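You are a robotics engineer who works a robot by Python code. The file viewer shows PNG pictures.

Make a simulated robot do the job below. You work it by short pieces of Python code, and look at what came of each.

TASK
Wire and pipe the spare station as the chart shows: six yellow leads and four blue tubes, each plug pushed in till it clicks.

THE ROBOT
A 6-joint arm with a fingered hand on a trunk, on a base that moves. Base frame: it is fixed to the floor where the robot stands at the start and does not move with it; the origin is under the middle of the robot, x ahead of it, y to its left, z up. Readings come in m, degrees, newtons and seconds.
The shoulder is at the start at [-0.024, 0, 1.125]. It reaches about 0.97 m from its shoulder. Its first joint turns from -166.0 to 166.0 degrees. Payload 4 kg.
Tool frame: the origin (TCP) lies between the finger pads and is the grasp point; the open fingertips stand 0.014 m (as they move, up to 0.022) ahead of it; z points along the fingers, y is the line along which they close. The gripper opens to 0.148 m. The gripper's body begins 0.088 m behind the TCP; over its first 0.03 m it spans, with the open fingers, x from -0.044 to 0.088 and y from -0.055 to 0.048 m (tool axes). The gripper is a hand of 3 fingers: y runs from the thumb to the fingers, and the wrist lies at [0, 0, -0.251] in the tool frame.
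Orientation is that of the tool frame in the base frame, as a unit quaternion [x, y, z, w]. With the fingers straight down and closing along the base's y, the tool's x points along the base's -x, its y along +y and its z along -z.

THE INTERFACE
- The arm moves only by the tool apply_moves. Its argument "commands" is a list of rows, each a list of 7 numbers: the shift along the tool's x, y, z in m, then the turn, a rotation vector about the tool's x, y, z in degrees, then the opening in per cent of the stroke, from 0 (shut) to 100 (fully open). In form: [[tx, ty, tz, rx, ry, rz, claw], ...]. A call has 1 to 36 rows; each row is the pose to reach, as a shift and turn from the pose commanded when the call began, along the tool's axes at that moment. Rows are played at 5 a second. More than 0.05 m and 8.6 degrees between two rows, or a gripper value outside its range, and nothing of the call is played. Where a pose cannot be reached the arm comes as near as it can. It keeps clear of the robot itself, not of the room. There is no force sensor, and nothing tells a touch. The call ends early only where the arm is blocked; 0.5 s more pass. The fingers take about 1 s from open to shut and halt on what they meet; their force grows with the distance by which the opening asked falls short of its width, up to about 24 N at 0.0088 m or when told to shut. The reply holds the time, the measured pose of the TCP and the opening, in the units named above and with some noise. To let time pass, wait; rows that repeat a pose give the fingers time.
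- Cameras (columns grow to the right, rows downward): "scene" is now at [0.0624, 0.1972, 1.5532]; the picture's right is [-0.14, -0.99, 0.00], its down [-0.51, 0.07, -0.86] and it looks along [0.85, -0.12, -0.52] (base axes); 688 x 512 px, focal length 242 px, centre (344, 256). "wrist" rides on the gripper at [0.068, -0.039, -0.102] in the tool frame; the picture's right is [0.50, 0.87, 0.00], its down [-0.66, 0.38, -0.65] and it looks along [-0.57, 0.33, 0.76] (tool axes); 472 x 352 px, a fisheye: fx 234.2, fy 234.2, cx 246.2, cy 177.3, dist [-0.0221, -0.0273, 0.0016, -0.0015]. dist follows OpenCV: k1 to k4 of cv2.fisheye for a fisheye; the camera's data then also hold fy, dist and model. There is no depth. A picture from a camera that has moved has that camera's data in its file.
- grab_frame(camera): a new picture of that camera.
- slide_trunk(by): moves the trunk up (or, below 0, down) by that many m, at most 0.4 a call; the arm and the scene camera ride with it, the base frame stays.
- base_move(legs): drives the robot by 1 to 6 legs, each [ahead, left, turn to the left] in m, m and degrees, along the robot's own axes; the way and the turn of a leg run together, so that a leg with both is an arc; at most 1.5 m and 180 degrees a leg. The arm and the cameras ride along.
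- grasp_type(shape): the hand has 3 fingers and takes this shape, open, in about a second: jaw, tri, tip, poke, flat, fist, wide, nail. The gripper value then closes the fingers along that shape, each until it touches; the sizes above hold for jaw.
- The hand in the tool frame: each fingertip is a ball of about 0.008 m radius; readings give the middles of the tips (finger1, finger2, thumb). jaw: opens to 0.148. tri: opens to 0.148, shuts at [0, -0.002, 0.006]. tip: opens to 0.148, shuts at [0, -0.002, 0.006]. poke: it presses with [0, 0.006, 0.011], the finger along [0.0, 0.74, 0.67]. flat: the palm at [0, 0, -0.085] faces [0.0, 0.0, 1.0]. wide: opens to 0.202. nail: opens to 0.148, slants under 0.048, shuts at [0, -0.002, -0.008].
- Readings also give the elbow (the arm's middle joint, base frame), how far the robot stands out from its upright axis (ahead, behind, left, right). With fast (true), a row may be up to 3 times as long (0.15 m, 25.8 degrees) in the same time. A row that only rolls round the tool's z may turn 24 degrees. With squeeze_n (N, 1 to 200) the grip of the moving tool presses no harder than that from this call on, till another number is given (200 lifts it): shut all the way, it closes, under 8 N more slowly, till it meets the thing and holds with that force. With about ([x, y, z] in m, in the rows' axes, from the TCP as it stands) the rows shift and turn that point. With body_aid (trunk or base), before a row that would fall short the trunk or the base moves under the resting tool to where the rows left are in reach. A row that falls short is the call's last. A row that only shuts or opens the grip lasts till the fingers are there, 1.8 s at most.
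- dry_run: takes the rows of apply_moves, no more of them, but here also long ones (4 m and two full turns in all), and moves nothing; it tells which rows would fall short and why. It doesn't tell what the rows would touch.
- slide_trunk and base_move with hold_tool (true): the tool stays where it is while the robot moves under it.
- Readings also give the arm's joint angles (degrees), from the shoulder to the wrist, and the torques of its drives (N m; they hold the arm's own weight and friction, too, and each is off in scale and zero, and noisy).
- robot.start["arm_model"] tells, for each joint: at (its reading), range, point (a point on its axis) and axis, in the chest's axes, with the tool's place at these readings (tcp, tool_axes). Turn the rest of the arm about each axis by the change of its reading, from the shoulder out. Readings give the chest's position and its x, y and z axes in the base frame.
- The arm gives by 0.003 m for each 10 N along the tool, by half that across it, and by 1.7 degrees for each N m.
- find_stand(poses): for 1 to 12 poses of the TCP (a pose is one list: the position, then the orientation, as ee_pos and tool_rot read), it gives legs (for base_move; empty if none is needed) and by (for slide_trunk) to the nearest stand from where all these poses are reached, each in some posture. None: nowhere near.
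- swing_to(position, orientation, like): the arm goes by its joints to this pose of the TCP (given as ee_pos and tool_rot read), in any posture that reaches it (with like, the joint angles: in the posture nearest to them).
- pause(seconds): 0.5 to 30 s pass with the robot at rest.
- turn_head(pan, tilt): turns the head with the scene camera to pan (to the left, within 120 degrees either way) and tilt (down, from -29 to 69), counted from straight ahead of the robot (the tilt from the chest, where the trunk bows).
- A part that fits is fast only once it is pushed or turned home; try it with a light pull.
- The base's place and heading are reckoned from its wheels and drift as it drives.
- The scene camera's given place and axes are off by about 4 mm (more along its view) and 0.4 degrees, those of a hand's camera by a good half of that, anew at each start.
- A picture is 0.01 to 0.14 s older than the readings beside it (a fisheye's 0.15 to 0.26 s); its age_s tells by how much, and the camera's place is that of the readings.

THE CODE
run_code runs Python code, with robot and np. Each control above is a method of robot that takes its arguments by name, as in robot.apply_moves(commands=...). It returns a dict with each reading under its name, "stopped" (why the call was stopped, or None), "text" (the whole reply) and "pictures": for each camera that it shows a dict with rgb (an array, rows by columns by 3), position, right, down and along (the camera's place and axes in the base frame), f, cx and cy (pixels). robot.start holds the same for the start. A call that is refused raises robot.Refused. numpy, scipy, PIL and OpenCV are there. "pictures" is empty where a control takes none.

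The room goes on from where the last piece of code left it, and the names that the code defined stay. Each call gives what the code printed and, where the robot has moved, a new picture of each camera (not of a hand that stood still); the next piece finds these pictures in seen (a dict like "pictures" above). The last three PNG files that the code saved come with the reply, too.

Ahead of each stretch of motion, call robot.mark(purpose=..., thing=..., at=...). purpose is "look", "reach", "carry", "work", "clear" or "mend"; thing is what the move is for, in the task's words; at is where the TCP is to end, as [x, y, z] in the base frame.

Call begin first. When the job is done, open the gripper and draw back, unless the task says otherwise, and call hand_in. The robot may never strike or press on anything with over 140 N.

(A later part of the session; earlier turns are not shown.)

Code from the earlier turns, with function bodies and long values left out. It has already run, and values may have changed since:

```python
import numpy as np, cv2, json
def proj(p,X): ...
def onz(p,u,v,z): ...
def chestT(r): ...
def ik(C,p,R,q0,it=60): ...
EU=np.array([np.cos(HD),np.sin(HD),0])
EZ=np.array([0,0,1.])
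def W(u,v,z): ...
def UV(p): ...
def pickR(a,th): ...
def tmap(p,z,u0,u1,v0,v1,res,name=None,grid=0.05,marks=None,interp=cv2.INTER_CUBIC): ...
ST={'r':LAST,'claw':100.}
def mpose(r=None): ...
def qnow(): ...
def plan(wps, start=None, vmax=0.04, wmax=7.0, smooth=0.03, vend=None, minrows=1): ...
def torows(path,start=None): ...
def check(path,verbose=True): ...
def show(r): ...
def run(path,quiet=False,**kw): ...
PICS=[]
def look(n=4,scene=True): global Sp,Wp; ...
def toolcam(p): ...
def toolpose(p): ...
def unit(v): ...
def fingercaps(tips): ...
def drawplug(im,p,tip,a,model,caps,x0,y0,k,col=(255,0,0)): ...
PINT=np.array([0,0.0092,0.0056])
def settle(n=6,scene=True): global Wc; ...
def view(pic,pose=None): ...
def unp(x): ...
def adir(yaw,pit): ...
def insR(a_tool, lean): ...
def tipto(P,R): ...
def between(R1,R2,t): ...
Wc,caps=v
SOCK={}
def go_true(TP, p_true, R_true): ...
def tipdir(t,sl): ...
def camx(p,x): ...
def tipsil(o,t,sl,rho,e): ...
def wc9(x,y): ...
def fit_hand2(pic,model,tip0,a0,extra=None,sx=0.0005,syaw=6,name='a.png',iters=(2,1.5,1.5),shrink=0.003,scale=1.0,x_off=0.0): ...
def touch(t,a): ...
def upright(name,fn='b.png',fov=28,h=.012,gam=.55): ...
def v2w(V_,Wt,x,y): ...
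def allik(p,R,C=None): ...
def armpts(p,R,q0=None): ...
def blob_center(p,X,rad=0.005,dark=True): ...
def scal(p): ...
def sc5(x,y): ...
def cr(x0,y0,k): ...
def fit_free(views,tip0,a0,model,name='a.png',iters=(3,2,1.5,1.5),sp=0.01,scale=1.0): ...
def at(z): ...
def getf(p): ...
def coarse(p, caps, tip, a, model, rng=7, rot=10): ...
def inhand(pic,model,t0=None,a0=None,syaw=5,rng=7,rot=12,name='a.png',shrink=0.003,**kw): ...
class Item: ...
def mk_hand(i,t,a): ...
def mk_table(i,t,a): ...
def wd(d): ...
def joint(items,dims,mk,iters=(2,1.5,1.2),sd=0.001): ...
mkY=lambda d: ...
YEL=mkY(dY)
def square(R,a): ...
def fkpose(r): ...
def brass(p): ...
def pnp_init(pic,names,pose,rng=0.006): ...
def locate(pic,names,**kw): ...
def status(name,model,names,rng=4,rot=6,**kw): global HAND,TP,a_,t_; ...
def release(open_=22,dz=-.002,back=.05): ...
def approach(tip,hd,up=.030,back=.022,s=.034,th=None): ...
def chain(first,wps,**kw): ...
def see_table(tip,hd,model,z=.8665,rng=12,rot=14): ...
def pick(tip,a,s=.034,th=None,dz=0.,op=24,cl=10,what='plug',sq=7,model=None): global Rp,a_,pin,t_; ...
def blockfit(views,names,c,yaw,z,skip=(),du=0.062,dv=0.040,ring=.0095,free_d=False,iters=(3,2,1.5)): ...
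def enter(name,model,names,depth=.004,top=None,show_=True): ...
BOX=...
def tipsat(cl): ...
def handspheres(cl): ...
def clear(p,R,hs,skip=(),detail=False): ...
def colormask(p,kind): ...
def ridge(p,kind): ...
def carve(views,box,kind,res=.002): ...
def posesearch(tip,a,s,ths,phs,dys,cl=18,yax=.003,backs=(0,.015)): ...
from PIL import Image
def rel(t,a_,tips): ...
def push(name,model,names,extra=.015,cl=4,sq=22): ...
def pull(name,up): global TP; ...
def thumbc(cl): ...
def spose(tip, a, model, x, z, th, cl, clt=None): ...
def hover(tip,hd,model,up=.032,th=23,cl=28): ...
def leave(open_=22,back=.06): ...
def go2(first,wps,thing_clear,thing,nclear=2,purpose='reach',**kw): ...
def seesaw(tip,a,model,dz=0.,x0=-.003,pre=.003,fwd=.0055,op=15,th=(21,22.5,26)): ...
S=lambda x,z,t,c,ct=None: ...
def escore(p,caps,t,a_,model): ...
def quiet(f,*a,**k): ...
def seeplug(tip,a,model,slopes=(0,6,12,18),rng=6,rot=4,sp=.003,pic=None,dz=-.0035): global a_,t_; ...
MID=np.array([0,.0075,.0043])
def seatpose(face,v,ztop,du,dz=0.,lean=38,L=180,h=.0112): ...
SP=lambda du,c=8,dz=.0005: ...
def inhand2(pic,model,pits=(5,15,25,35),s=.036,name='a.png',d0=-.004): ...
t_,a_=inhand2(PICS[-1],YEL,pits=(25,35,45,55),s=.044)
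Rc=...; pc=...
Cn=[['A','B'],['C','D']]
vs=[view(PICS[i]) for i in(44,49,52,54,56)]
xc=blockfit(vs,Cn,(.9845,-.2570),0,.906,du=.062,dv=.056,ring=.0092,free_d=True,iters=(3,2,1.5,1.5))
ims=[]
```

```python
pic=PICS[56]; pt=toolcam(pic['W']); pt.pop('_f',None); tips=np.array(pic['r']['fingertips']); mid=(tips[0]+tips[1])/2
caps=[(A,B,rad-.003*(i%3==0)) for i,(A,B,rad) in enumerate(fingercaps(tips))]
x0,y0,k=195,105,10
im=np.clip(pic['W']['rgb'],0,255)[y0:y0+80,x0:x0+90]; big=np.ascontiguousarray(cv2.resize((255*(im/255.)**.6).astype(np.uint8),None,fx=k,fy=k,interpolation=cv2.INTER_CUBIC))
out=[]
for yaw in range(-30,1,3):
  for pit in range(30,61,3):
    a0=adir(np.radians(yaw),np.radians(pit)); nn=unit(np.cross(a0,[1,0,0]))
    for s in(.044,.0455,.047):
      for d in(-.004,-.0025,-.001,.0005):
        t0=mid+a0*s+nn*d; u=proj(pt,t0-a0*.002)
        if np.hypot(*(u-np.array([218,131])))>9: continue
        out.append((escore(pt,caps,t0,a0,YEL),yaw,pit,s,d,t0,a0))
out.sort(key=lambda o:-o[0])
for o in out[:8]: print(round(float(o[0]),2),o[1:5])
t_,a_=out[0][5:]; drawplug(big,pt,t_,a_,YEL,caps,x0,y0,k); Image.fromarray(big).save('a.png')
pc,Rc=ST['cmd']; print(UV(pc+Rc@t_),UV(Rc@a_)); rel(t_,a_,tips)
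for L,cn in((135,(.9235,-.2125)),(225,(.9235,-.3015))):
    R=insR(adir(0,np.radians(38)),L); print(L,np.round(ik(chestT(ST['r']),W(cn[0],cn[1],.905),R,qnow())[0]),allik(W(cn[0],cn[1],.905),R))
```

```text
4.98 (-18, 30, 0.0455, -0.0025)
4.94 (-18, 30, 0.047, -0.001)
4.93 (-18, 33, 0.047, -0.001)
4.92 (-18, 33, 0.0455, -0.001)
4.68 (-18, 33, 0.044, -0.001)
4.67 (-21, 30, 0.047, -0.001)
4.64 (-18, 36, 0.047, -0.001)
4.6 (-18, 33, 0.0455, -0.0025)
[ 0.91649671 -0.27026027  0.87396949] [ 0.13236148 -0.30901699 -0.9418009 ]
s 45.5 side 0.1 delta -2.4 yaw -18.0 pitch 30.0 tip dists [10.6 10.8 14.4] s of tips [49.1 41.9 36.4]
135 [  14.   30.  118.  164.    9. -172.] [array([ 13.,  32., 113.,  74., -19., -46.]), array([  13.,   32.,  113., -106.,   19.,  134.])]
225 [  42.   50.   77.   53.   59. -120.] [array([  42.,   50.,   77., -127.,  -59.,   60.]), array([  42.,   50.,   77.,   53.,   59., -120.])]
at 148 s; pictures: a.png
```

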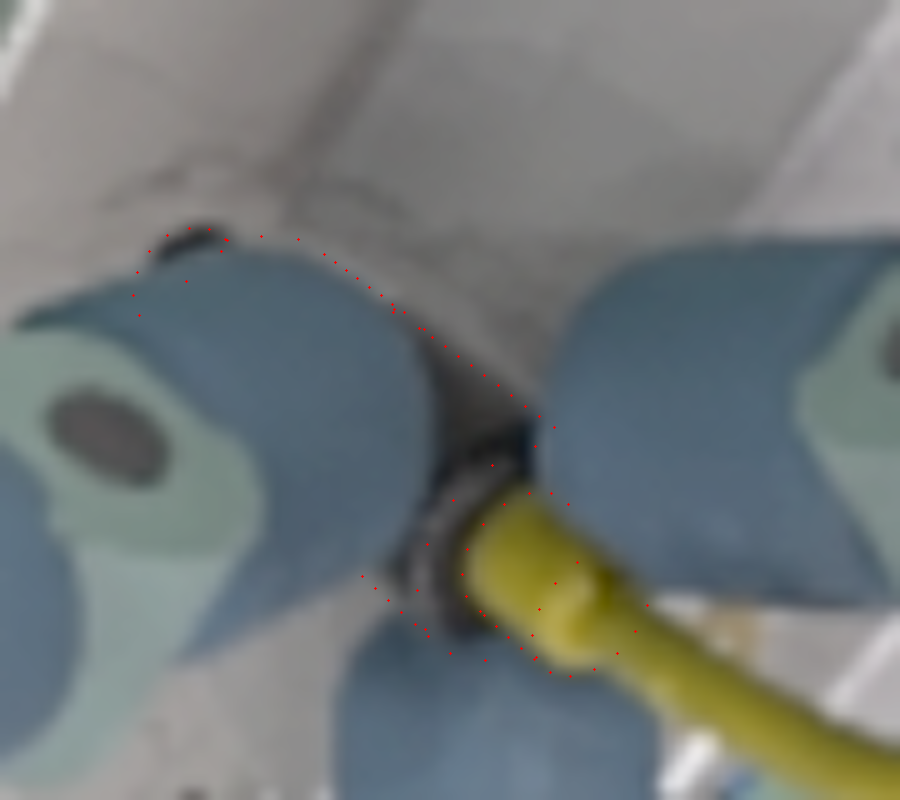

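```python
def holdR(a_tool,aw):
    # hand orientation that gives the plug the direction aw, thumb side up
    s=np.array([0,-1.,0]); s=unit(s-(s@a_tool)*a_tool); up=unit(EZ-(EZ@aw)*aw)
    return np.array([aw,up,np.cross(aw,up)]).T@np.array([a_tool,s,np.cross(a_tool,s)])
def hover2(tip,hd,th=38,s=.036,up=.028,back=.012,cl=24,z=.8695):
    a=wd(hd); R=pickR(a,th); return (W(tip[0],tip[1],z)-a*s-R@PINT+EZ*up-a*back,R,cl)
pc,Rc=ST['cmd']; aw=wd(255)*np.cos(.35)-EZ*np.sin(.35); Rl=holdR(a_,aw); pl=W(.850,-.348,.8665)-Rl@t_
path=plan([(pc-EU*.015+EZ*.008,between(Rc,Rl,.1),5),(pl+EZ*.015,Rl,5),(pl,Rl,5)],vmax=.035,wmax=8,smooth=.015)
H=hover2((.851,-.349),258)
path2=[(pl,Rl,24)]; 
check(path+path2); hs=handspheres(9)
print([clear(p,R,hs,detail=True)[0] for p,R,c_ in path]); print(min(UV(p+R@t_)[2] for p,R,c_ in path[:-3]))
robot.mark(purpose="mend",thing="lay the yellow plug down to grip it anew",at=[float(x) for x in pl])
run(path,quiet=True)
run(chain(path2,[(pl+EZ*.02,Rl,24),H],vmax=.03,wmax=8,smooth=.01),quiet=True); settle(4,False); show(ST['r'])
tip,a=see_table((.851,-.349),258,YEL,z=.8672,rng=14,rot=20)
```

```text
rows 17 max err 0.0 end q [ 16.  58.  63. -38.  79. -67.] min [  16.   30.   63.  -38.   22. -119.] max [ 33.  58. 111.  91.  80. -57.] max step [ 2.  3.  4. 23.  6. 18.]
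[(17.0, 'cyl', 'f1'), (25.3, 'cyl', 'f1'), (26.8, 'cyl', 'f1'), (26.4, 'cyl', 'f1'), (26.3, 'cyl', 'f1'), (26.1, 'cyl', 'f1'), (24.0, 'cyl', 'f1'), (21.7, 'cyl', 'f1'), (20.0, 'cyl', 'f1'), (17.4, 'cyl', 'f1'), (13.8, 'cyl', 'f1'), (9.3, 'cyl', 'f1'), (2.3, 'cyl', 'f1'), (-1.8, 'cyl', 'f1'), (-4.1, 'cyl', 'f1'), (-7.7, 'cyl', 'f1')]
0.8761657688043137
pic 57 cam in tool(meas) [ 0.0693 -0.0398 -0.1029] (cmd) [ 0.069  -0.0398 -0.1032]
cam [-0.9   0.6   1.5  -0.1   0.01  0.18] read [ 0.5   0.2   0.3   0.03 -0.15 -0.04] fk [ 0.5  -0.2   1.2  -0.12 -0.12  0.06]
t 154.7 stopped None uvz [ 0.8607 -0.3056  0.9079] off mm [0.5 0.2 0.3] deg [ 0.03 -0.15 -0.04] gap 0.0352
  tips [[0.0215, 0.0126, 0.0067], [-0.0219, 0.0131, 0.0059], [0.0002, -0.0263, 0.0062]] 
  q [16.2, 40.4, 0.0, 93.1, -51.0, 48.9, -56.2] tau [0.85, -23.03, -0.19, -7.64, -0.28, 0.55, 0.05] chest [0.3139, 0.1147, 1.1299]
tip [ 0.8603 -0.3557  0.8672] dir -108.3 n 35 res 0.06
at 155 s; pictures: scene, wrist, a.png
```

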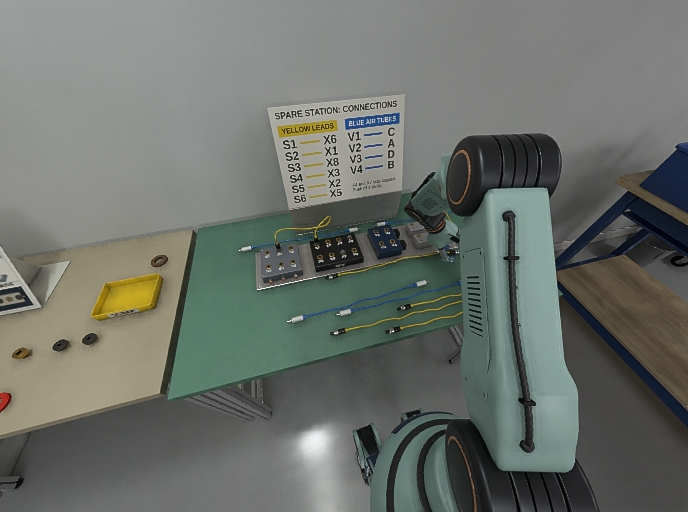

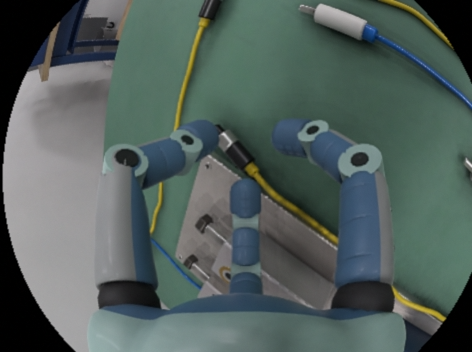

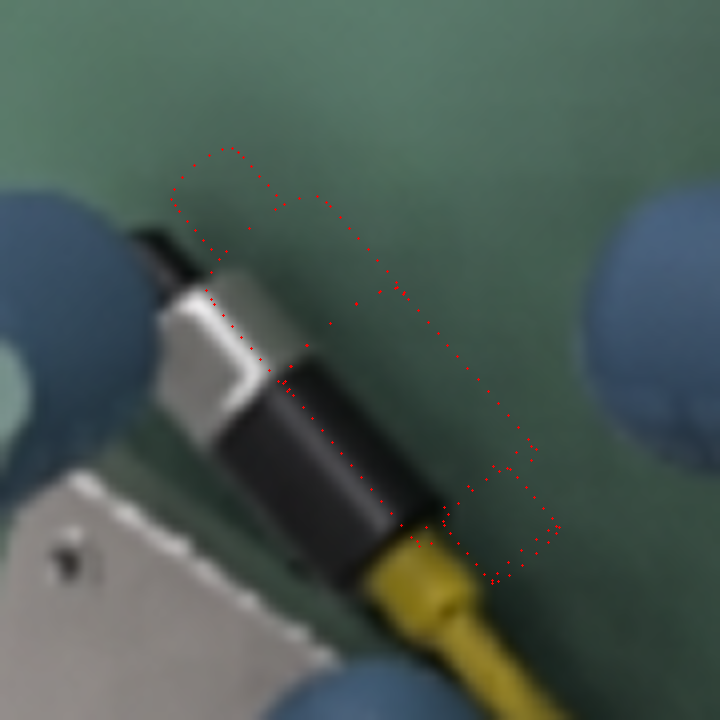

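```python
BOX['cyl']=(.9235,.9645,-.3015,-.2125,.85,.905); BOX['cyl2']=(.985,1.026,-.3015,-.2125,.85,.905); BOX['rod']=(.935,.955,-.335,-.30,.85,.897); BOX['plate']=(.897,1.062,-.358,.348,.85,.8665); BOX['table']=(.65,1.25,-.585,.565,.8,.860)
tip,a=see_table((.875,-.358),255,YEL,z=.8672,rng=12,rot=16)
tmap(view(PICS[-1])[0],.8665,.80,1.0,-.44,-.24,.00025,'b.png',grid=.01)
for th in(32,38):
  for cl in(20,10):
    R=pickR(a,th); p=tip-a*.036; p[2]=.8695; print(th,cl,clear(p-R@PINT,R,handspheres(cl),detail=True))
```

```text
tip [ 0.8717 -0.3608  0.8672] dir -106.6 n 96 res 0.14
32 20 [(-11.0, 'cyl', 'f1'), (-9.4, 'rod', 'f1'), (-6.4, 'plate', 'f1'), (0.1, 'table', 'f0')]
32 10 [(-10.3, 'cyl', 'f1'), (-6.1, 'rod', 'f1'), (-4.4, 'plate', 'f1'), (2.1, 'table', 'f0')]
38 20 [(-13.8, 'cyl', 'f1'), (-11.7, 'rod', 'f1'), (-6.8, 'plate', 'f1'), (-0.3, 'table', 'f0')]
38 10 [(-13.2, 'cyl', 'f1'), (-8.4, 'rod', 'f1'), (-4.5, 'plate', 'f1'), (2.0, 'table', 'f0')]
at 155 s; pictures: a.png, b.png
```

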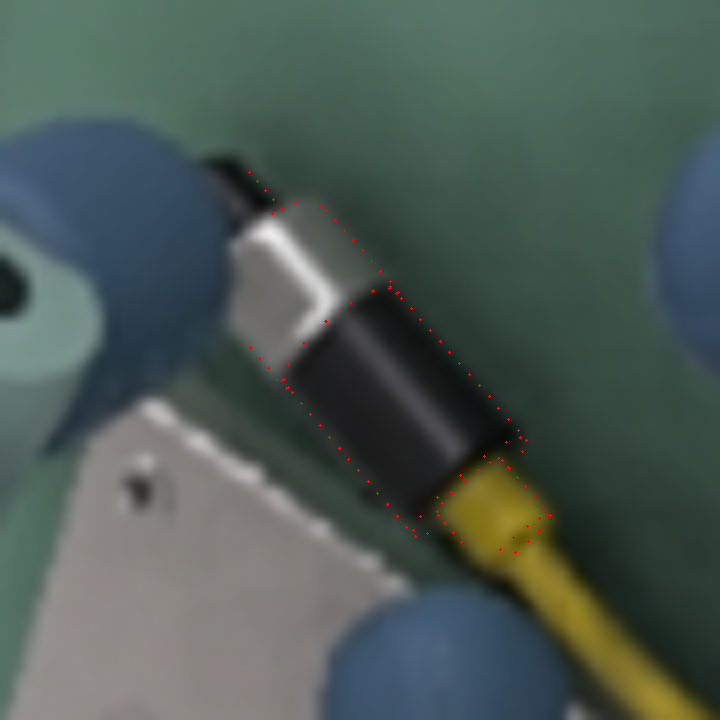

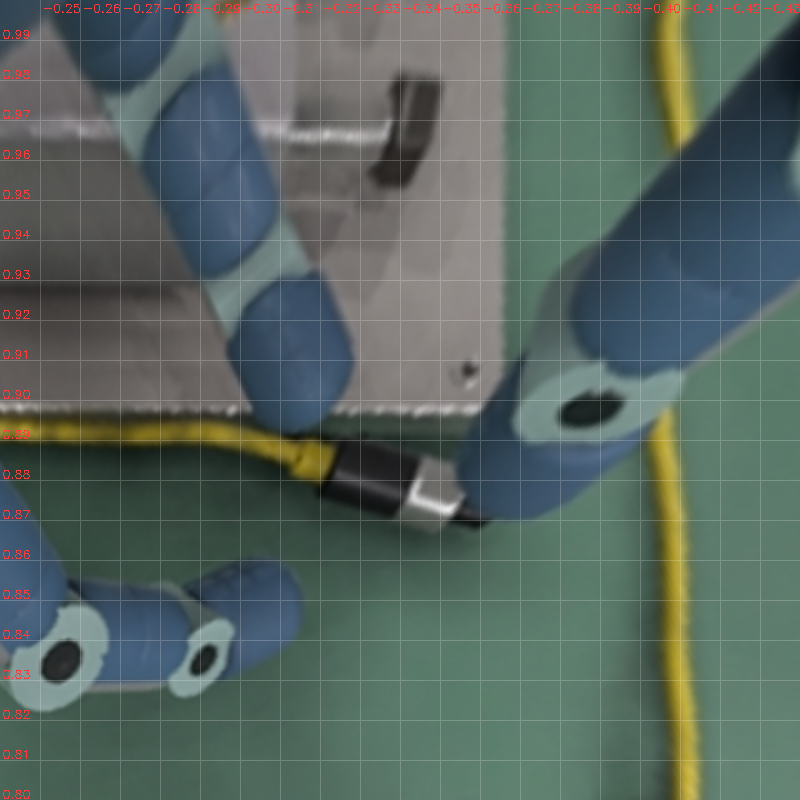

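```python
def fpose(P,hd,th,cl,i=1):
    R=pickR(wd(hd),th); return (P-R@np.array(tipsat(cl)[i]),R,cl)
wps=[fpose(W(.9005,-.329,.892),276,22,21),fpose(W(.9005,-.329,.8775),276,22,21),fpose(W(.891,-.329,.877),276,23,21),fpose(W(.884,-.329,.8725),276,27,21),fpose(W(.877,-.329,.871),276,31,21)]
path=plan(wps,vmax=.014,wmax=6,smooth=.004); check(path)
for p,R,c_ in path: print(np.round(UV(p+R@np.array(tipsat(c_)[1])),4),np.round(UV(p+R@np.array(tipsat(c_)[2])),4),clear(p,R,handspheres(c_),detail=True)[:3])
```

```text
rows 9 max err 0.0 end q [ 23.  39.  99. -54.  30. -72.] min [  17.   39.   90.  -54.   30. -100.] max [ 26.  41.  99. -28.  47. -59.] max step [ 2.  1.  4. 10.  4. 12.]
[ 0.8852 -0.3063  0.8947] [ 0.858  -0.3328  0.9175] [(7.3, 'cyl', 'f1'), (21.3, 'plate', 'f1'), (24.3, 'rod', 'f1')]
[ 0.8887 -0.3111  0.8939] [ 0.8637 -0.3399  0.9148] [(5.7, 'cyl', 'f1'), (19.9, 'plate', 'f1'), (20.9, 'rod', 'f1')]
[ 0.893  -0.3172  0.8931] [ 0.8707 -0.3485  0.9114] [(4.2, 'cyl', 'f1'), (17.7, 'rod', 'f1'), (18.7, 'plate', 'f1')]
[ 0.8971 -0.3235  0.8925] [ 0.8777 -0.3569  0.908 ] [(2.4, 'cyl', 'f1'), (15.6, 'rod', 'f1'), (18.2, 'plate', 'f1')]
[ 0.9005 -0.329   0.8885] [ 0.8836 -0.3637  0.9018] [(1.0, 'cyl', 'f1'), (12.4, 'rod', 'f1'), (14.4, 'plate', 'f1')]
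[ 0.8965 -0.329   0.8773] [ 0.8797 -0.3636  0.8908] [(-1.3, 'cyl', 'f1'), (3.1, 'plate', 'f1'), (9.6, 'table', 'f0')]
[ 0.8859 -0.329   0.8737] [ 0.869  -0.3627  0.8892] [(3.3, 'plate', 'f1'), (5.7, 'cyl', 'f1'), (5.9, 'table', 'f0')]
[ 0.88   -0.329   0.8716] [ 0.8629 -0.3617  0.8889] [(3.7, 'table', 'f0'), (5.3, 'plate', 'f1'), (11.4, 'cyl', 'f1')]
[ 0.877 -0.329  0.871] [ 0.8599 -0.3612  0.8892] [(3.0, 'table', 'f0'), (5.8, 'plate', 'f1'), (14.4, 'cyl', 'f1')]
at 155 s; pictures: none, as the robot has not moved
```

```python
P1=fpose(W(.8965,-.332,.888),278,18,21)
path=plan([P1],vmax=.03,wmax=8)+[fpose(W(.8965,-.332,.881),278,18,21),fpose(W(.8965,-.332,.8770),278,18,21),fpose(W(.891,-.332,.876),278,20,21),fpose(W(.885,-.3315,.8725),277,24,21),fpose(W(.880,-.331,.871),276,28,21),fpose(W(.877,-.331,.871),276,31,21)]
check(path); cs=[clear(p,R,handspheres(c_),detail=True)[0] for p,R,c_ in path]; print(cs)
assert min(c[0] for c in cs)>1
robot.mark(purpose="mend",thing="draw the yellow plug out from the plate and grip it",at=[float(x) for x in path[-1][0]])
run(path,quiet=True,squeeze_n=1); settle(4,False); show(ST['r'])
tip,a=see_table((.862,-.363),268,YEL,z=.8672,rng=14,rot=20)
```

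```text
rows 12 max err 0.0 end q [ 24.  39.  99. -54.  30. -73.] min [  17.   39.   88.  -54.   30. -111.] max [ 28.  41.  99. -19.  47. -60.] max step [ 3.  1.  3. 11.  4. 14.]
[(7.6, 'cyl', 'f1'), (6.4, 'cyl', 'f1'), (5.3, 'cyl', 'f1'), (4.6, 'cyl', 'f1'), (5.5, 'cyl', 'f1'), (6.5, 'cyl', 'f1'), (2.9, 'cyl', 'f1'), (0.8, 'cyl', 'f1'), (2.6, 'plate', 'f1'), (3.3, 'plate', 'f1'), (3.1, 'table', 'f0'), (3.0, 'table', 'f0')]
Traceback (most recent call last):
  File "code122", line 4, in <module>
    assert min(c[0] for c in cs)>1
           ^^^^^^^^^^^^^^^^^^^^^^^
AssertionError
at 155 s; pictures: none, as the robot has not moved
```

```python
robot.mark(purpose="mend",thing="draw the yellow plug out from the plate and grip it",at=[float(x) for x in path[-1][0]])
run(path,quiet=True,squeeze_n=1); settle(4,False); show(ST['r'])
tip,a=see_table((.862,-.363),268,YEL,z=.8672,rng=14,rot=20)
```

```text
pic 58 cam in tool(meas) [ 0.0679 -0.0399 -0.1006] (cmd) [ 0.0681 -0.0402 -0.1016]
cam [-0.3  -0.5   0.1   0.08  0.14  0.23] read [-0.2   0.9   1.    0.15 -0.02  0.28] fk [ 0.4  -0.1   1.2   0.07 -0.    0.2 ]
t 158.0 stopped None uvz [ 0.8573 -0.3393  0.883 ] off mm [-0.2  0.9  1. ] deg [ 0.15 -0.02  0.28] gap 0.0316
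  tips [[0.0199, 0.012, 0.0055], [-0.021, 0.0128, 0.0056], [-0.0004, -0.0247, 0.0063]] 
  q [23.7, 38.9, 0.0, 99.1, -53.5, 29.8, -73.3] tau [1.34, -22.41, -0.27, -7.35, -0.11, 0.31, -0.03] chest [0.3139, 0.1147, 1.1299]
tip [ 0.8523 -0.358   0.8672] dir -110.7 n 107 res 0.26
at 158 s; pictures: scene, wrist, a.png
```

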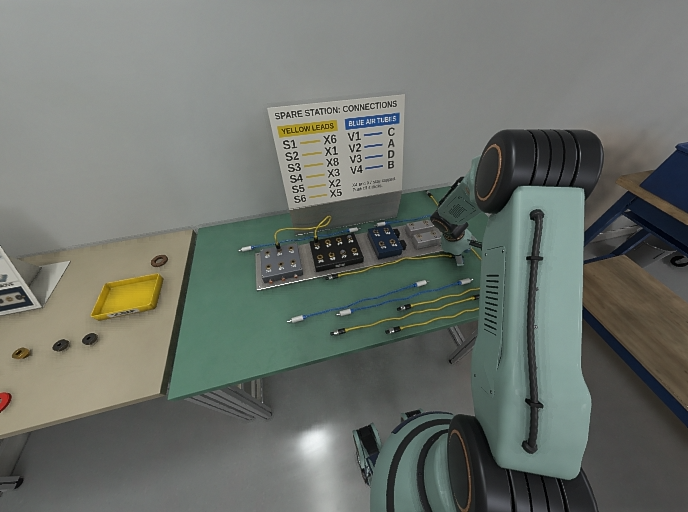

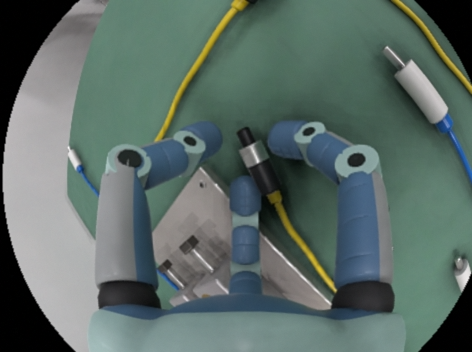

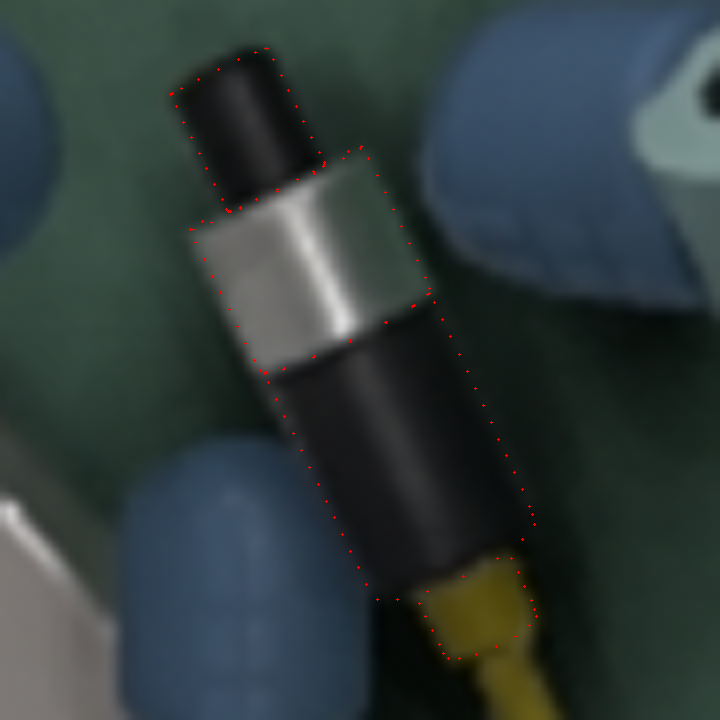

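```python
for hd in(250,255,260):
  for th in(28,32):
   for du in(0,-.006):
    R=pickR(wd(hd),th); p=tip-a*.0355+EU*du; p[2]=.8695; print(hd,th,du,clear(p-R@PINT,R,handspheres(20),detail=True)[:3],clear(p-R@PINT,R,handspheres(10),detail=True)[:1])
```

```text
250 28 0 [(-4.9, 'cyl', 'f1'), (-1.2, 'plate', 'f1'), (0.4, 'table', 'f0')] [(-1.1, 'cyl', 'f1')]
250 28 -0.006 [(0.2, 'cyl', 'f1'), (0.4, 'table', 'f0'), (1.4, 'plate', 'f1')] [(2.1, 'table', 'f0')]
250 32 0 [(-6.8, 'cyl', 'f1'), (-1.6, 'plate', 'f1'), (0.1, 'table', 'f0')] [(-2.7, 'cyl', 'f1')]
250 32 -0.006 [(-1.2, 'cyl', 'f1'), (0.1, 'table', 'f0'), (0.3, 'plate', 'f1')] [(2.1, 'table', 'f0')]
255 28 0 [(-5.0, 'cyl', 'f1'), (-1.2, 'plate', 'f1'), (0.4, 'table', 'f0')] [(-0.7, 'cyl', 'f1')]
255 28 -0.006 [(0.4, 'table', 'f0'), (1.0, 'cyl', 'f1'), (1.5, 'plate', 'f1')] [(2.1, 'table', 'f0')]
255 32 0 [(-5.5, 'cyl', 'f1'), (-1.6, 'plate', 'f1'), (0.1, 'table', 'f0')] [(-1.3, 'cyl', 'f1')]
255 32 -0.006 [(0.1, 'table', 'f0'), (0.4, 'plate', 'f1'), (0.5, 'cyl', 'f1')] [(2.1, 'table', 'f0')]
260 28 0 [(-2.8, 'cyl', 'f1'), (-1.0, 'plate', 'f1'), (0.4, 'table', 'f0')] [(1.4, 'cyl', 'f1')]
260 28 -0.006 [(0.4, 'table', 'f0'), (1.7, 'plate', 'f1'), (3.2, 'cyl', 'f1')] [(2.1, 'table', 'f0')]
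260 32 0 [(-3.1, 'cyl', 'f1'), (-1.5, 'plate', 'f1'), (0.1, 'table', 'f0')] [(1.0, 'cyl', 'f1')]
260 32 -0.006 [(0.1, 'table', 'f0'), (0.6, 'plate', 'f1'), (2.9, 'cyl', 'f1')] [(2.1, 'table', 'f0')]
at 158 s; pictures: none, as the robot has not moved
```

```python
def cornerpose(C,L,d,z=.9045,lean=37,side=0.):
    R=insR(adir(0,np.radians(lean)),L); return W(C[0],C[1],z)-wd(L)*d+wd(L+90)*side-R@MID,R
F1=W(.8765,-.3295,.870)
first=[fpose(F1,268,31,18.5),fpose(F1-EZ*.0005,260,32,16),fpose(F1-EZ*.001,256,33,13.5)]
pz,Rz,_=fpose(F1-EZ*.002,255,33,12); first+=[(pz,Rz,8)]
CN=(.9235,-.3015); p1,Rs=cornerpose(CN,225,-.024); p2,_=cornerpose(CN,225,-.016)
path=chain(first,[(pz+EZ*.022-EU*.004,Rz,8),(p1+EZ*.010-wd(45)*.012,between(Rz,Rs,.8),8),(p1+EZ*.002,Rs,8),(p2+EZ*.001,Rs,8)],vmax=.03,wmax=8,smooth=.012)
check(path); cs=[clear(p,R,handspheres(max(c_,10)),detail=True)[0] for p,R,c_ in path]; print(cs)
print([np.round(UV(p+R@(MID+adir(0,.96)*.038)),3) for p,R,c_ in path[4:]])
```

```text
rows 17 max err 0.0 end q [  44.   49.   78.   51.   60. -121.] min [  20.   40.   78.  -49.   36. -121.] max [ 45.  49.  96.  51.  60. -62.] max step [ 3.  2.  4. 11.  6.  8.]
[(2.0, 'table', 'f0'), (1.5, 'table', 'f0'), (0.9, 'cyl', 'f1'), (0.3, 'table', 'f0'), (3.4, 'cyl', 'f1'), (12.5, 'cyl', 'f1'), (17.2, 'cyl', 'f1'), (20.7, 'cyl', 'f1'), (23.6, 'cyl', 'f1'), (25.3, 'rod', 'f1'), (24.9, 'rod', 'f1'), (24.2, 'rod', 'f1'), (22.3, 'rod', 'f1'), (18.8, 'rod', 'f1'), (14.5, 'rod', 'f1'), (10.9, 'rod', 'f1'), (5.8, 'rod', 'f1')]
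[array([ 0.851, -0.362,  0.879]), array([ 0.85 , -0.362,  0.889]), array([ 0.854, -0.36 ,  0.887]), array([ 0.858, -0.359,  0.885]), array([ 0.862, -0.356,  0.883]), array([ 0.867, -0.354,  0.882]), array([ 0.872, -0.351,  0.881]), array([ 0.877, -0.348,  0.88 ]), array([ 0.883, -0.345,  0.88 ]), array([ 0.889, -0.339,  0.878]), array([ 0.894, -0.332,  0.874]), array([ 0.898, -0.327,  0.871]), array([ 0.904, -0.321,  0.869])]
at 158 s; pictures: none, as the robot has not moved
```

```python
p1,Rs=cornerpose(CN,225,-.024,.906); p2,_=cornerpose(CN,225,-.016,.906)
path=chain(first,[(pz+EZ*.022-EU*.004,Rz,8),(p1+EZ*.010-wd(45)*.012,between(Rz,Rs,.8),8),(p1+EZ*.002,Rs,8),(p2+EZ*.001,Rs,8)],vmax=.03,wmax=8,smooth=.012)
run(path[:3],quiet=True,squeeze_n=1)
robot.mark(purpose="carry",thing="yellow plug for S4: to the cylinder's corner, to seat it in the fingers",at=[float(x) for x in p2])
run(path[3:],quiet=True,squeeze_n=5); settle(4,False); show(ST['r'])
t_,a_=inhand2(PICS[-1],YEL,pits=(45,55,62),d0=.003); rel(t_,a_,ST['r']['fingertips'])
pc,Rc=ST['cmd']; print('tip',UV(pc+Rc@t_),'s36',UV(pc+Rc@(t_-a_*.036)))
tmap(Wc,.9046,.88,1.04,-.36,-.18,.00022,'b.png',grid=.01,marks=[CN]+[UV(SOCK[k]) for k in 'ABCD'])
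```

```text
pic 59 cam in tool(meas) [ 0.0687 -0.0386 -0.1019] (cmd) [ 0.0689 -0.0384 -0.1027]
cam [-0.7   1.1   1.   -0.14  0.06  0.23] read [-0.5   0.2   0.6  -0.11  0.06  0.18] fk [ 0.1   0.4   1.8  -0.2  -0.01  0.23]
t 162.9 stopped None uvz [ 0.9057 -0.3186  0.9065] off mm [-0.5  0.2  0.6] deg [-0.11  0.06  0.18] gap 0.0167
  tips [[0.0129, 0.0051, 0.0048], [-0.0133, 0.006, 0.0051], [-0.0002, -0.0121, 0.0042]] 
  q [44.2, 49.1, 0.0, 77.6, 51.0, 59.7, -121.0] tau [2.74, -25.63, -0.21, -8.51, 0.38, 0.5, 0.04] chest [0.3139, 0.1148, 1.1299]
[5.23, 6.18, 6.18]
in hand: tip [  0.9 -20.5  27.1] yaw,pitch [ 3.  58.7] pinch s 33.8 side -0.8 delta 5.3 n 79 res 0.16
s 33.8 side -0.8 delta 5.3 yaw 3.0 pitch 58.7 tip dists [14.9 13.3 15.2] s of tips [32.8 34.7 19.1]
tip [ 0.90545837 -0.31832993  0.87197612] s36 [ 0.91616493 -0.31025403  0.90538494]
at 163 s; pictures: scene, wrist, a.png, b.png
```

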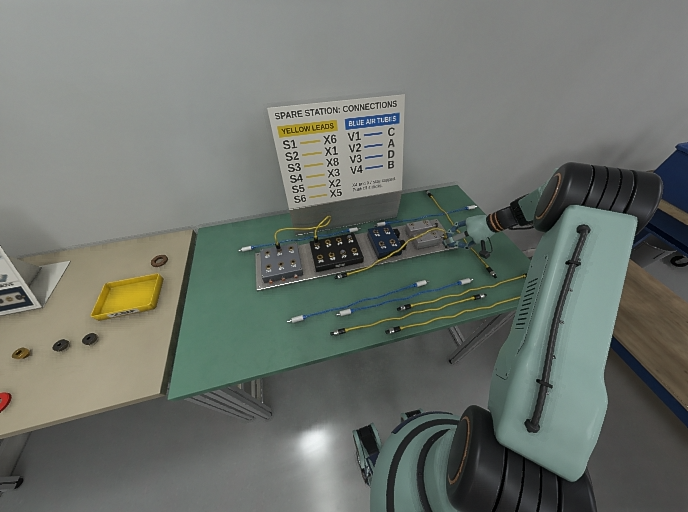

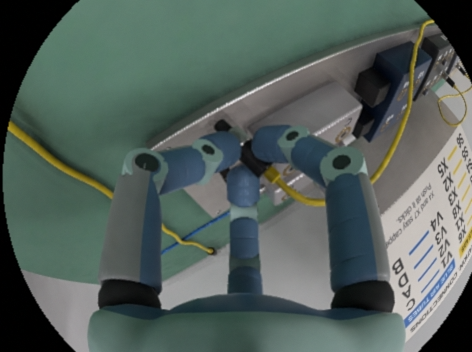

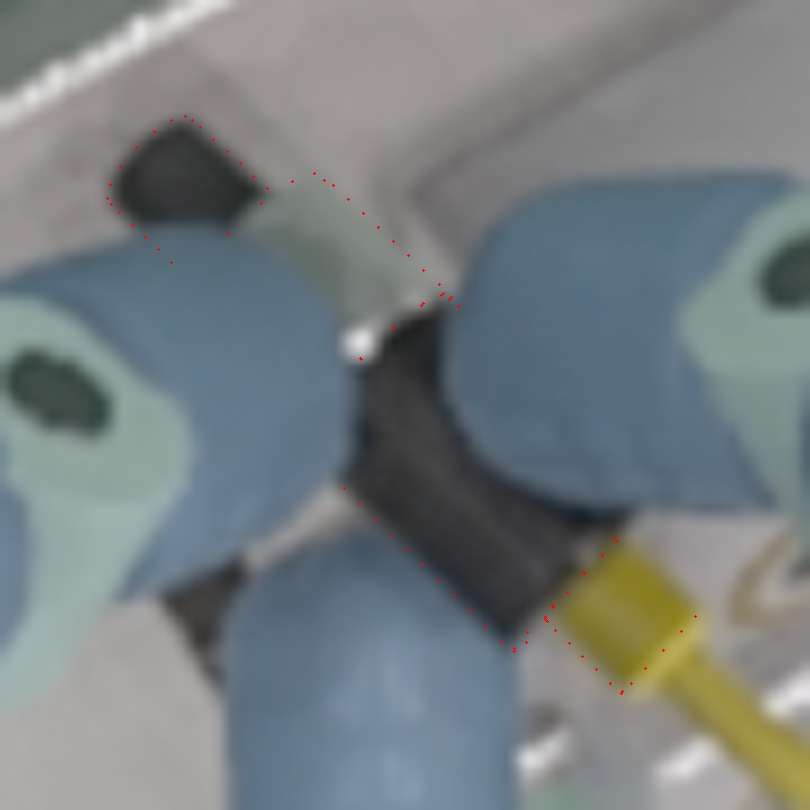

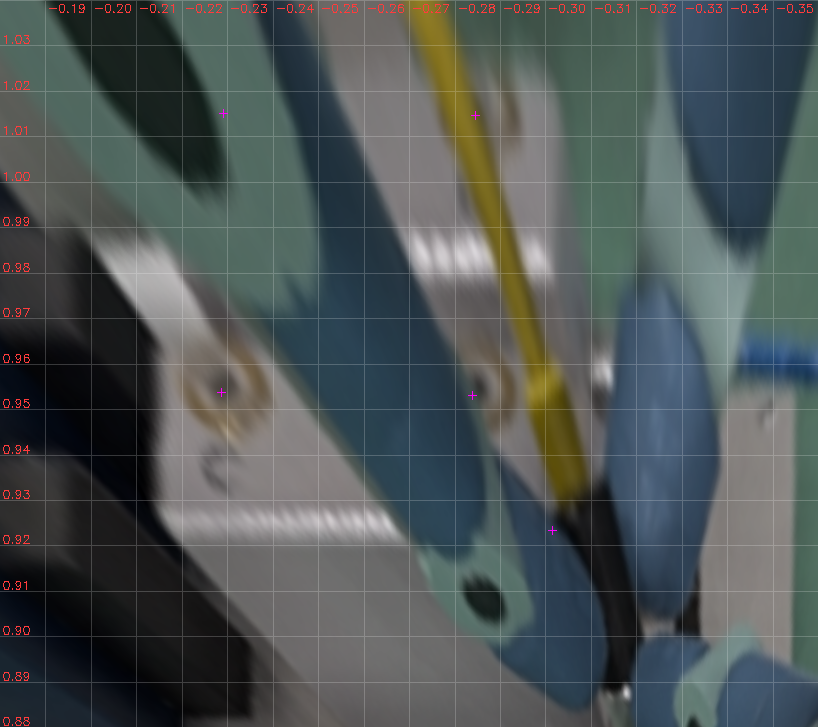

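```python
CN=(.9243,-.3022); CP=lambda d,c=8,z=.9052:(*cornerpose(CN,225,d,z),c)
robot.mark(purpose="work",thing="seat the yellow plug in the fingers against the cylinder's corner",at=[float(x) for x in CP(-.001)[0]])
run([CP(-.0135),CP(-.011)],quiet=True,squeeze_n=5)
r=run([CP(-.008),CP(-.005),CP(-.0025),CP(-.001)],quiet=True,squeeze_n=2); settle(4,False); show(ST['r'])
t_,a_=inhand2(PICS[-1],YEL,pits=(35,45,52),s=.034,d0=-.002); rel(t_,a_,ST['r']['fingertips'])
```

```text
pic 60 cam in tool(meas) [ 0.0663 -0.0392 -0.1009] (cmd) [ 0.0667 -0.0385 -0.101 ]
cam [ 1.6   0.1  -0.2  -0.18 -0.04  0.22] read [-0.1   1.    0.4  -0.13  0.03  0.29] fk [ 0.3  -0.4   0.8  -0.21  0.04  0.14]
t 165.4 stopped None uvz [ 0.9174 -0.3079  0.9045] off mm [-0.1  1.   0.4] deg [-0.13  0.03  0.29] gap 0.0192
  tips [[0.0134, 0.0063, 0.0047], [-0.014, 0.0078, 0.0051], [0.0009, -0.0143, 0.0037]] 
  q [42.8, 49.5, 0.0, 77.0, 51.3, 58.9, -119.9] tau [1.22, -26.17, 0.08, -8.19, 0.6, 0.91, -0.03] chest [0.3139, 0.1148, 1.1299]
[5.68, 5.68, 4.83]
in hand: tip [ -2.1 -16.2  30.4] yaw,pitch [-1.3 37.1] pinch s 34.4 side -0.8 delta -3.2 n 90 res 0.25
s 34.4 side -0.8 delta -3.2 yaw -1.3 pitch 37.1 tip dists [14.9 13.3 14.8] s of tips [34.4 34.4 22.5]
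at 166 s; pictures: scene, wrist, a.png
```

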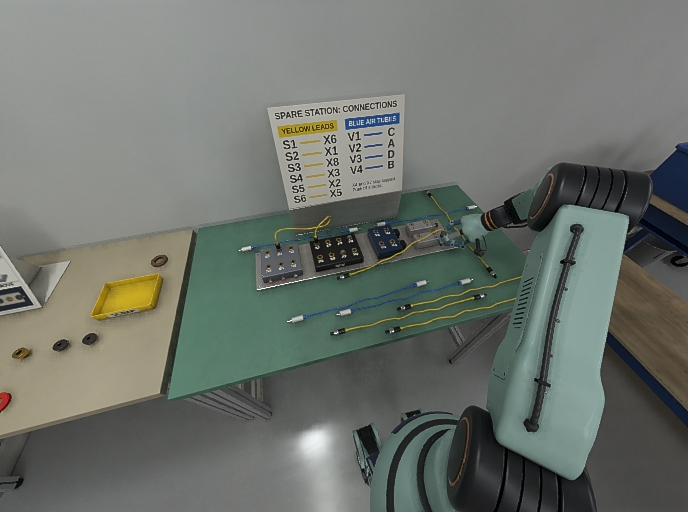

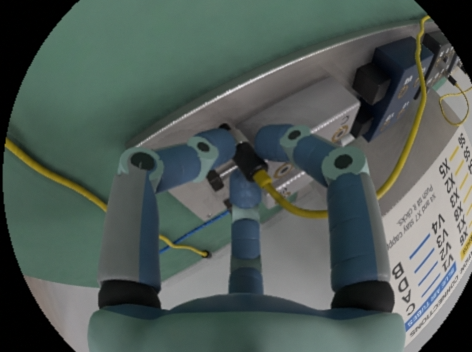

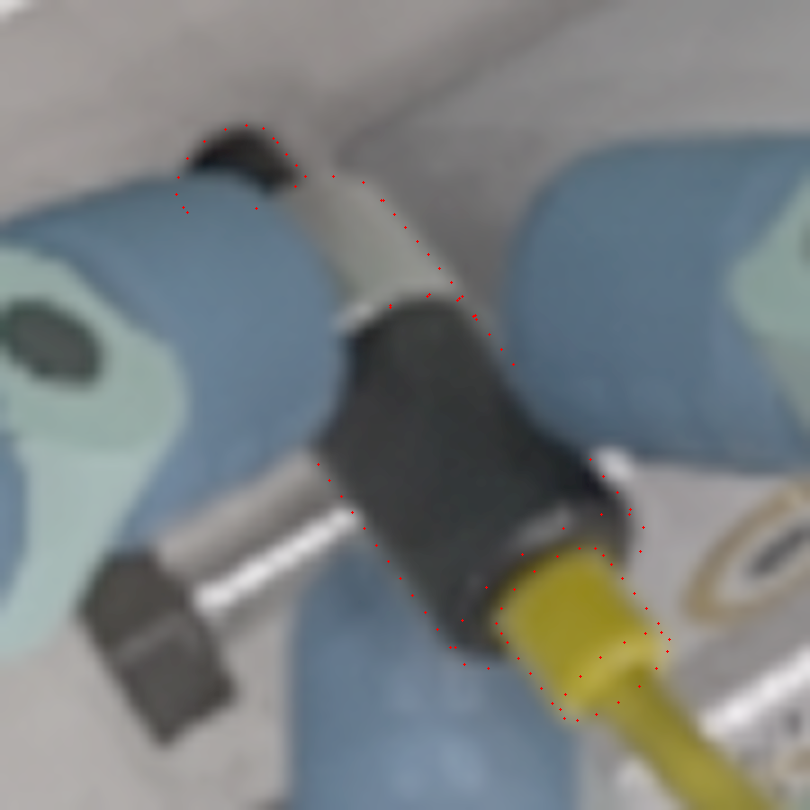

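```python
ae=adir(0,np.radians(28)); Ri=insR(ae,220)
first=[CP(.0005),CP(.0005,5)]
pc,Rc=first[-1][:2]
TOP=W(.775,-.085,1.285); Rt=insR(adir(0,np.radians(42)),225)
path=chain(first[-1:],[(pc-wd(45)*.012+EZ*.012,Rc,5),(pc-wd(45)*.03+EZ*.07,Rc,5),(W(.82,-.19,1.17),Rt,5),(TOP,Rt,5)],vmax=.045,wmax=8)
qs,es=check(path); print(np.round(qs[::2])); print([clear(p,R,handspheres(10),detail=True)[0] for p,R,c_ in path[:6]])
print(robot.dry_run(commands=torows(path))['text'])
```

```text
rows 14 max err 0.0 end q [ 40. -10. 106.  48.  79. -94.] min [  40.  -10.   77.   48.   59. -120.] max [ 46.  50. 106.  52.  79. -94.] max step [1. 6. 6. 2. 3. 4.]
[[  43.   50.   77.   52.   59. -120.]
 [  45.   45.   77.   49.   63. -118.]
 [  46.   33.   87.   49.   66. -117.]
 [  46.   21.   96.   50.   68. -115.]
 [  45.   10.  102.   50.   72. -111.]
 [  43.   -2.  105.   49.   75. -103.]
 [  40.   -9.  106.   48.   78.  -96.]]
[(0.1, 'cyl', 'f0'), (14.0, 'cyl', 'f0'), (45.4, 'cyl', 'f2'), (79.0, 'cyl', 'f2'), (113.0, 'cyl', 'f2'), (150.0, 'cyl', 'f2')]
every row is in reach
fingertips at the last pose, as now bent (base frame): [[0.747, 0.201, 1.286], [0.773, 0.189, 1.286], [0.753, 0.179, 1.272]]
at 166 s; pictures: scene, wrist
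```

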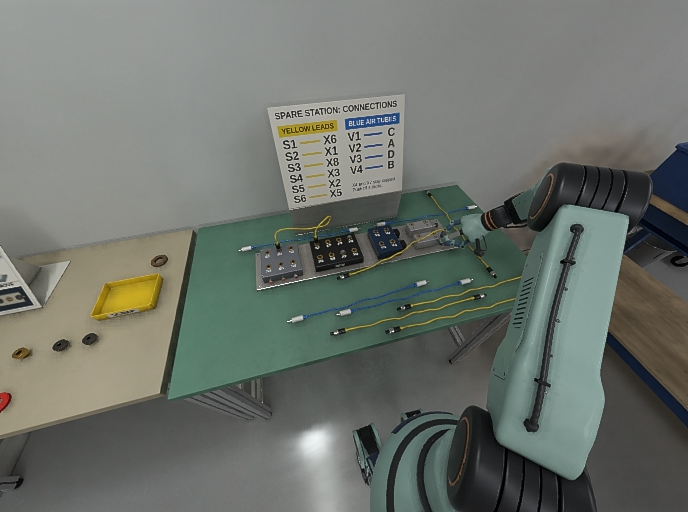

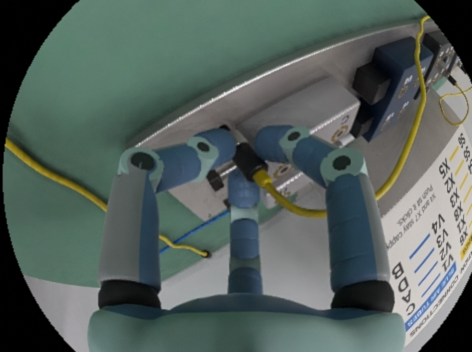

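```python
run(first[:1],quiet=True,squeeze_n=2)
robot.mark(purpose="carry",thing="yellow lead: first plug to S4, lifting the free end clear of the plate",at=[float(x) for x in tipto(SOCK['S4'],Ri)])
run(path,quiet=True,squeeze_n=15); settle(4,True); show(ST['r'])
t_,a_=inhand2(PICS[-1],YEL,pits=(15,25,33),s=.0345); rel(t_,a_,ST['r']['fingertips'])
Image.fromarray(np.clip(Sp['rgb'],0,255).astype(np.uint8)[100:380,220:560]).resize((1360,1120),Image.BICUBIC).save('s.png')
```

```text
pic 61 cam in tool(meas) [ 0.0682 -0.0392 -0.1004] (cmd) [ 0.0692 -0.0386 -0.1018]
cam [-0.7   1.5   0.4   0.   -0.01  0.17] read [-1.1   0.4   1.4   0.    0.02  0.05] fk [-0.   -0.6   1.6  -0.13 -0.06 -0.  ]
t 171.0 stopped None uvz [ 0.7739 -0.0846  1.2864] off mm [-1.1  0.4  1.4] deg [0.   0.02 0.05] gap 0.0152
  tips [[0.0122, 0.0036, 0.0043], [-0.012, 0.0044, 0.0044], [0.0, -0.0116, 0.0041]] 
  q [39.7, -10.4, 0.0, 105.4, 47.7, 78.9, -94.1] tau [0.42, -8.07, -0.13, -10.4, 0.65, 0.19, 0.07] chest [0.314, 0.1147, 1.1299]
[5.5, 6.02, 5.27]
in hand: tip [ -4.8 -12.6  30.8] yaw,pitch [-6.6 28.4] pinch s 31.6 side -1.1 delta -2.1 n 79 res 0.32
s 31.6 side -1.1 delta -2.1 yaw -6.6 pitch 28.4 tip dists [13.4 11.1 12. ] s of tips [32.8 30.3 24.4]
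at 172 s; pictures: scene, wrist, a.png, s.png
```

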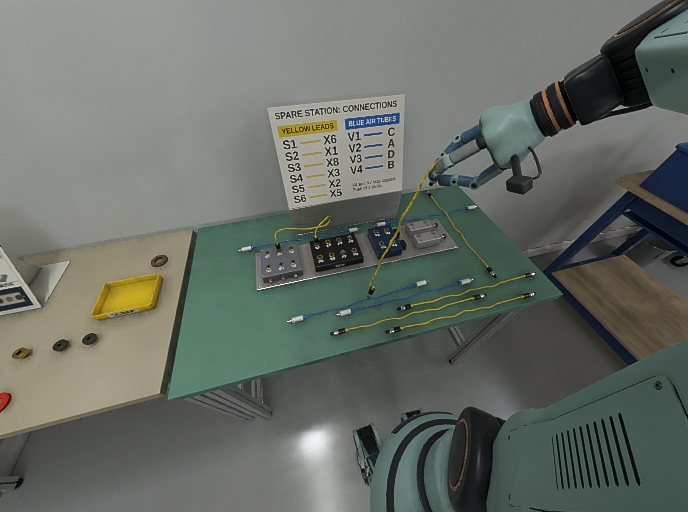

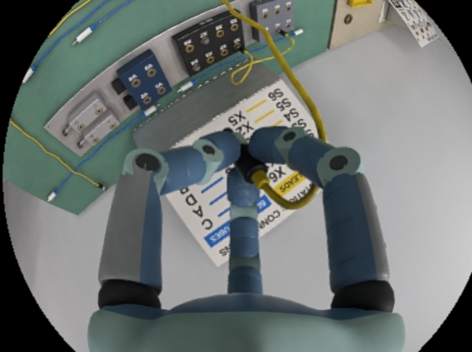

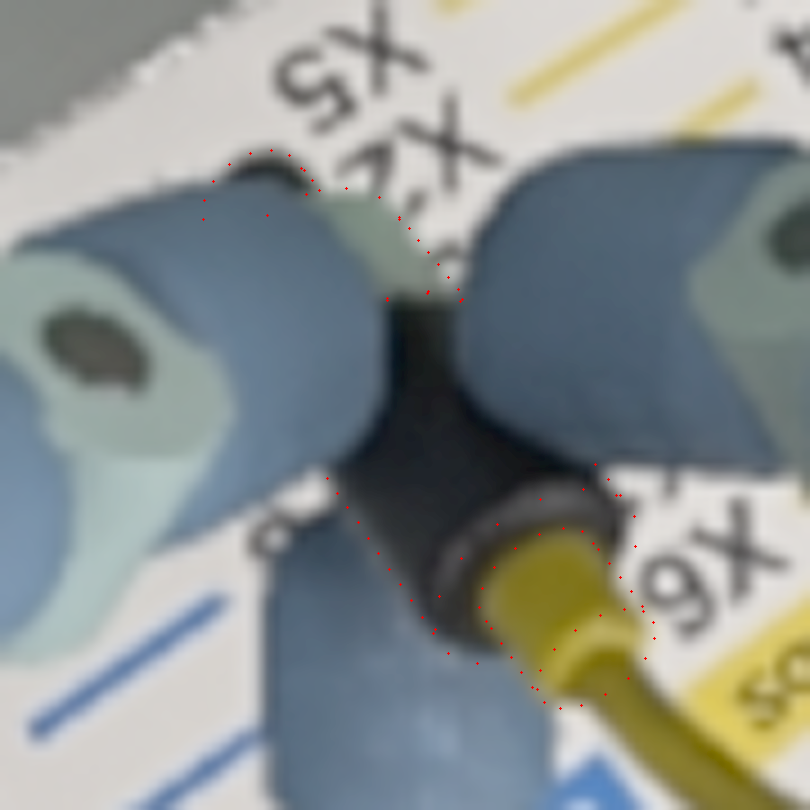

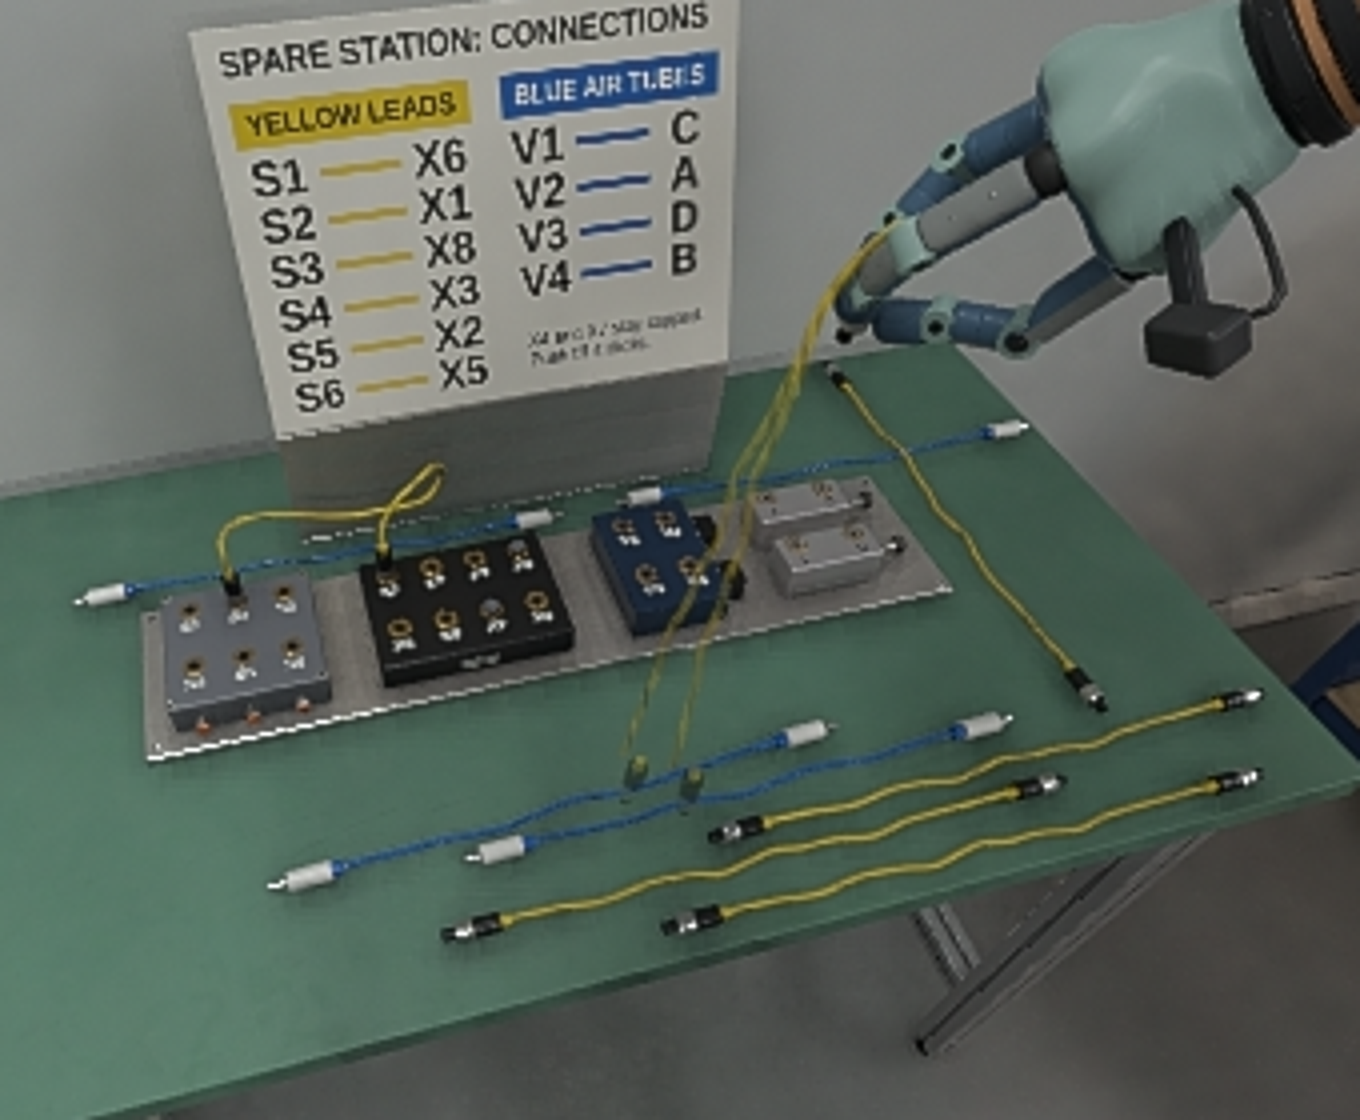

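```python
ims=[]
for k in range(4):
    s=robot.grab_frame(camera='scene')['pictures']['scene']; ims.append(cv2.resize(s['rgb'][230:330,340:440],None,fx=4,fy=4,interpolation=cv2.INTER_CUBIC))
Image.fromarray(np.hstack(ims)).save('s.png'); Sx=scal(s)
for z in(.90,.93,.96): print(z,UV(onz(Sx,382,293,z)))
```

```text
0.9 [ 0.77095995 -0.01951641  0.9       ]
0.93 [ 0.75487906 -0.00948295  0.93      ]
0.96 [7.38798179e-01 5.50506030e-04 9.60000000e-01]
at 175 s; pictures: s.png
```

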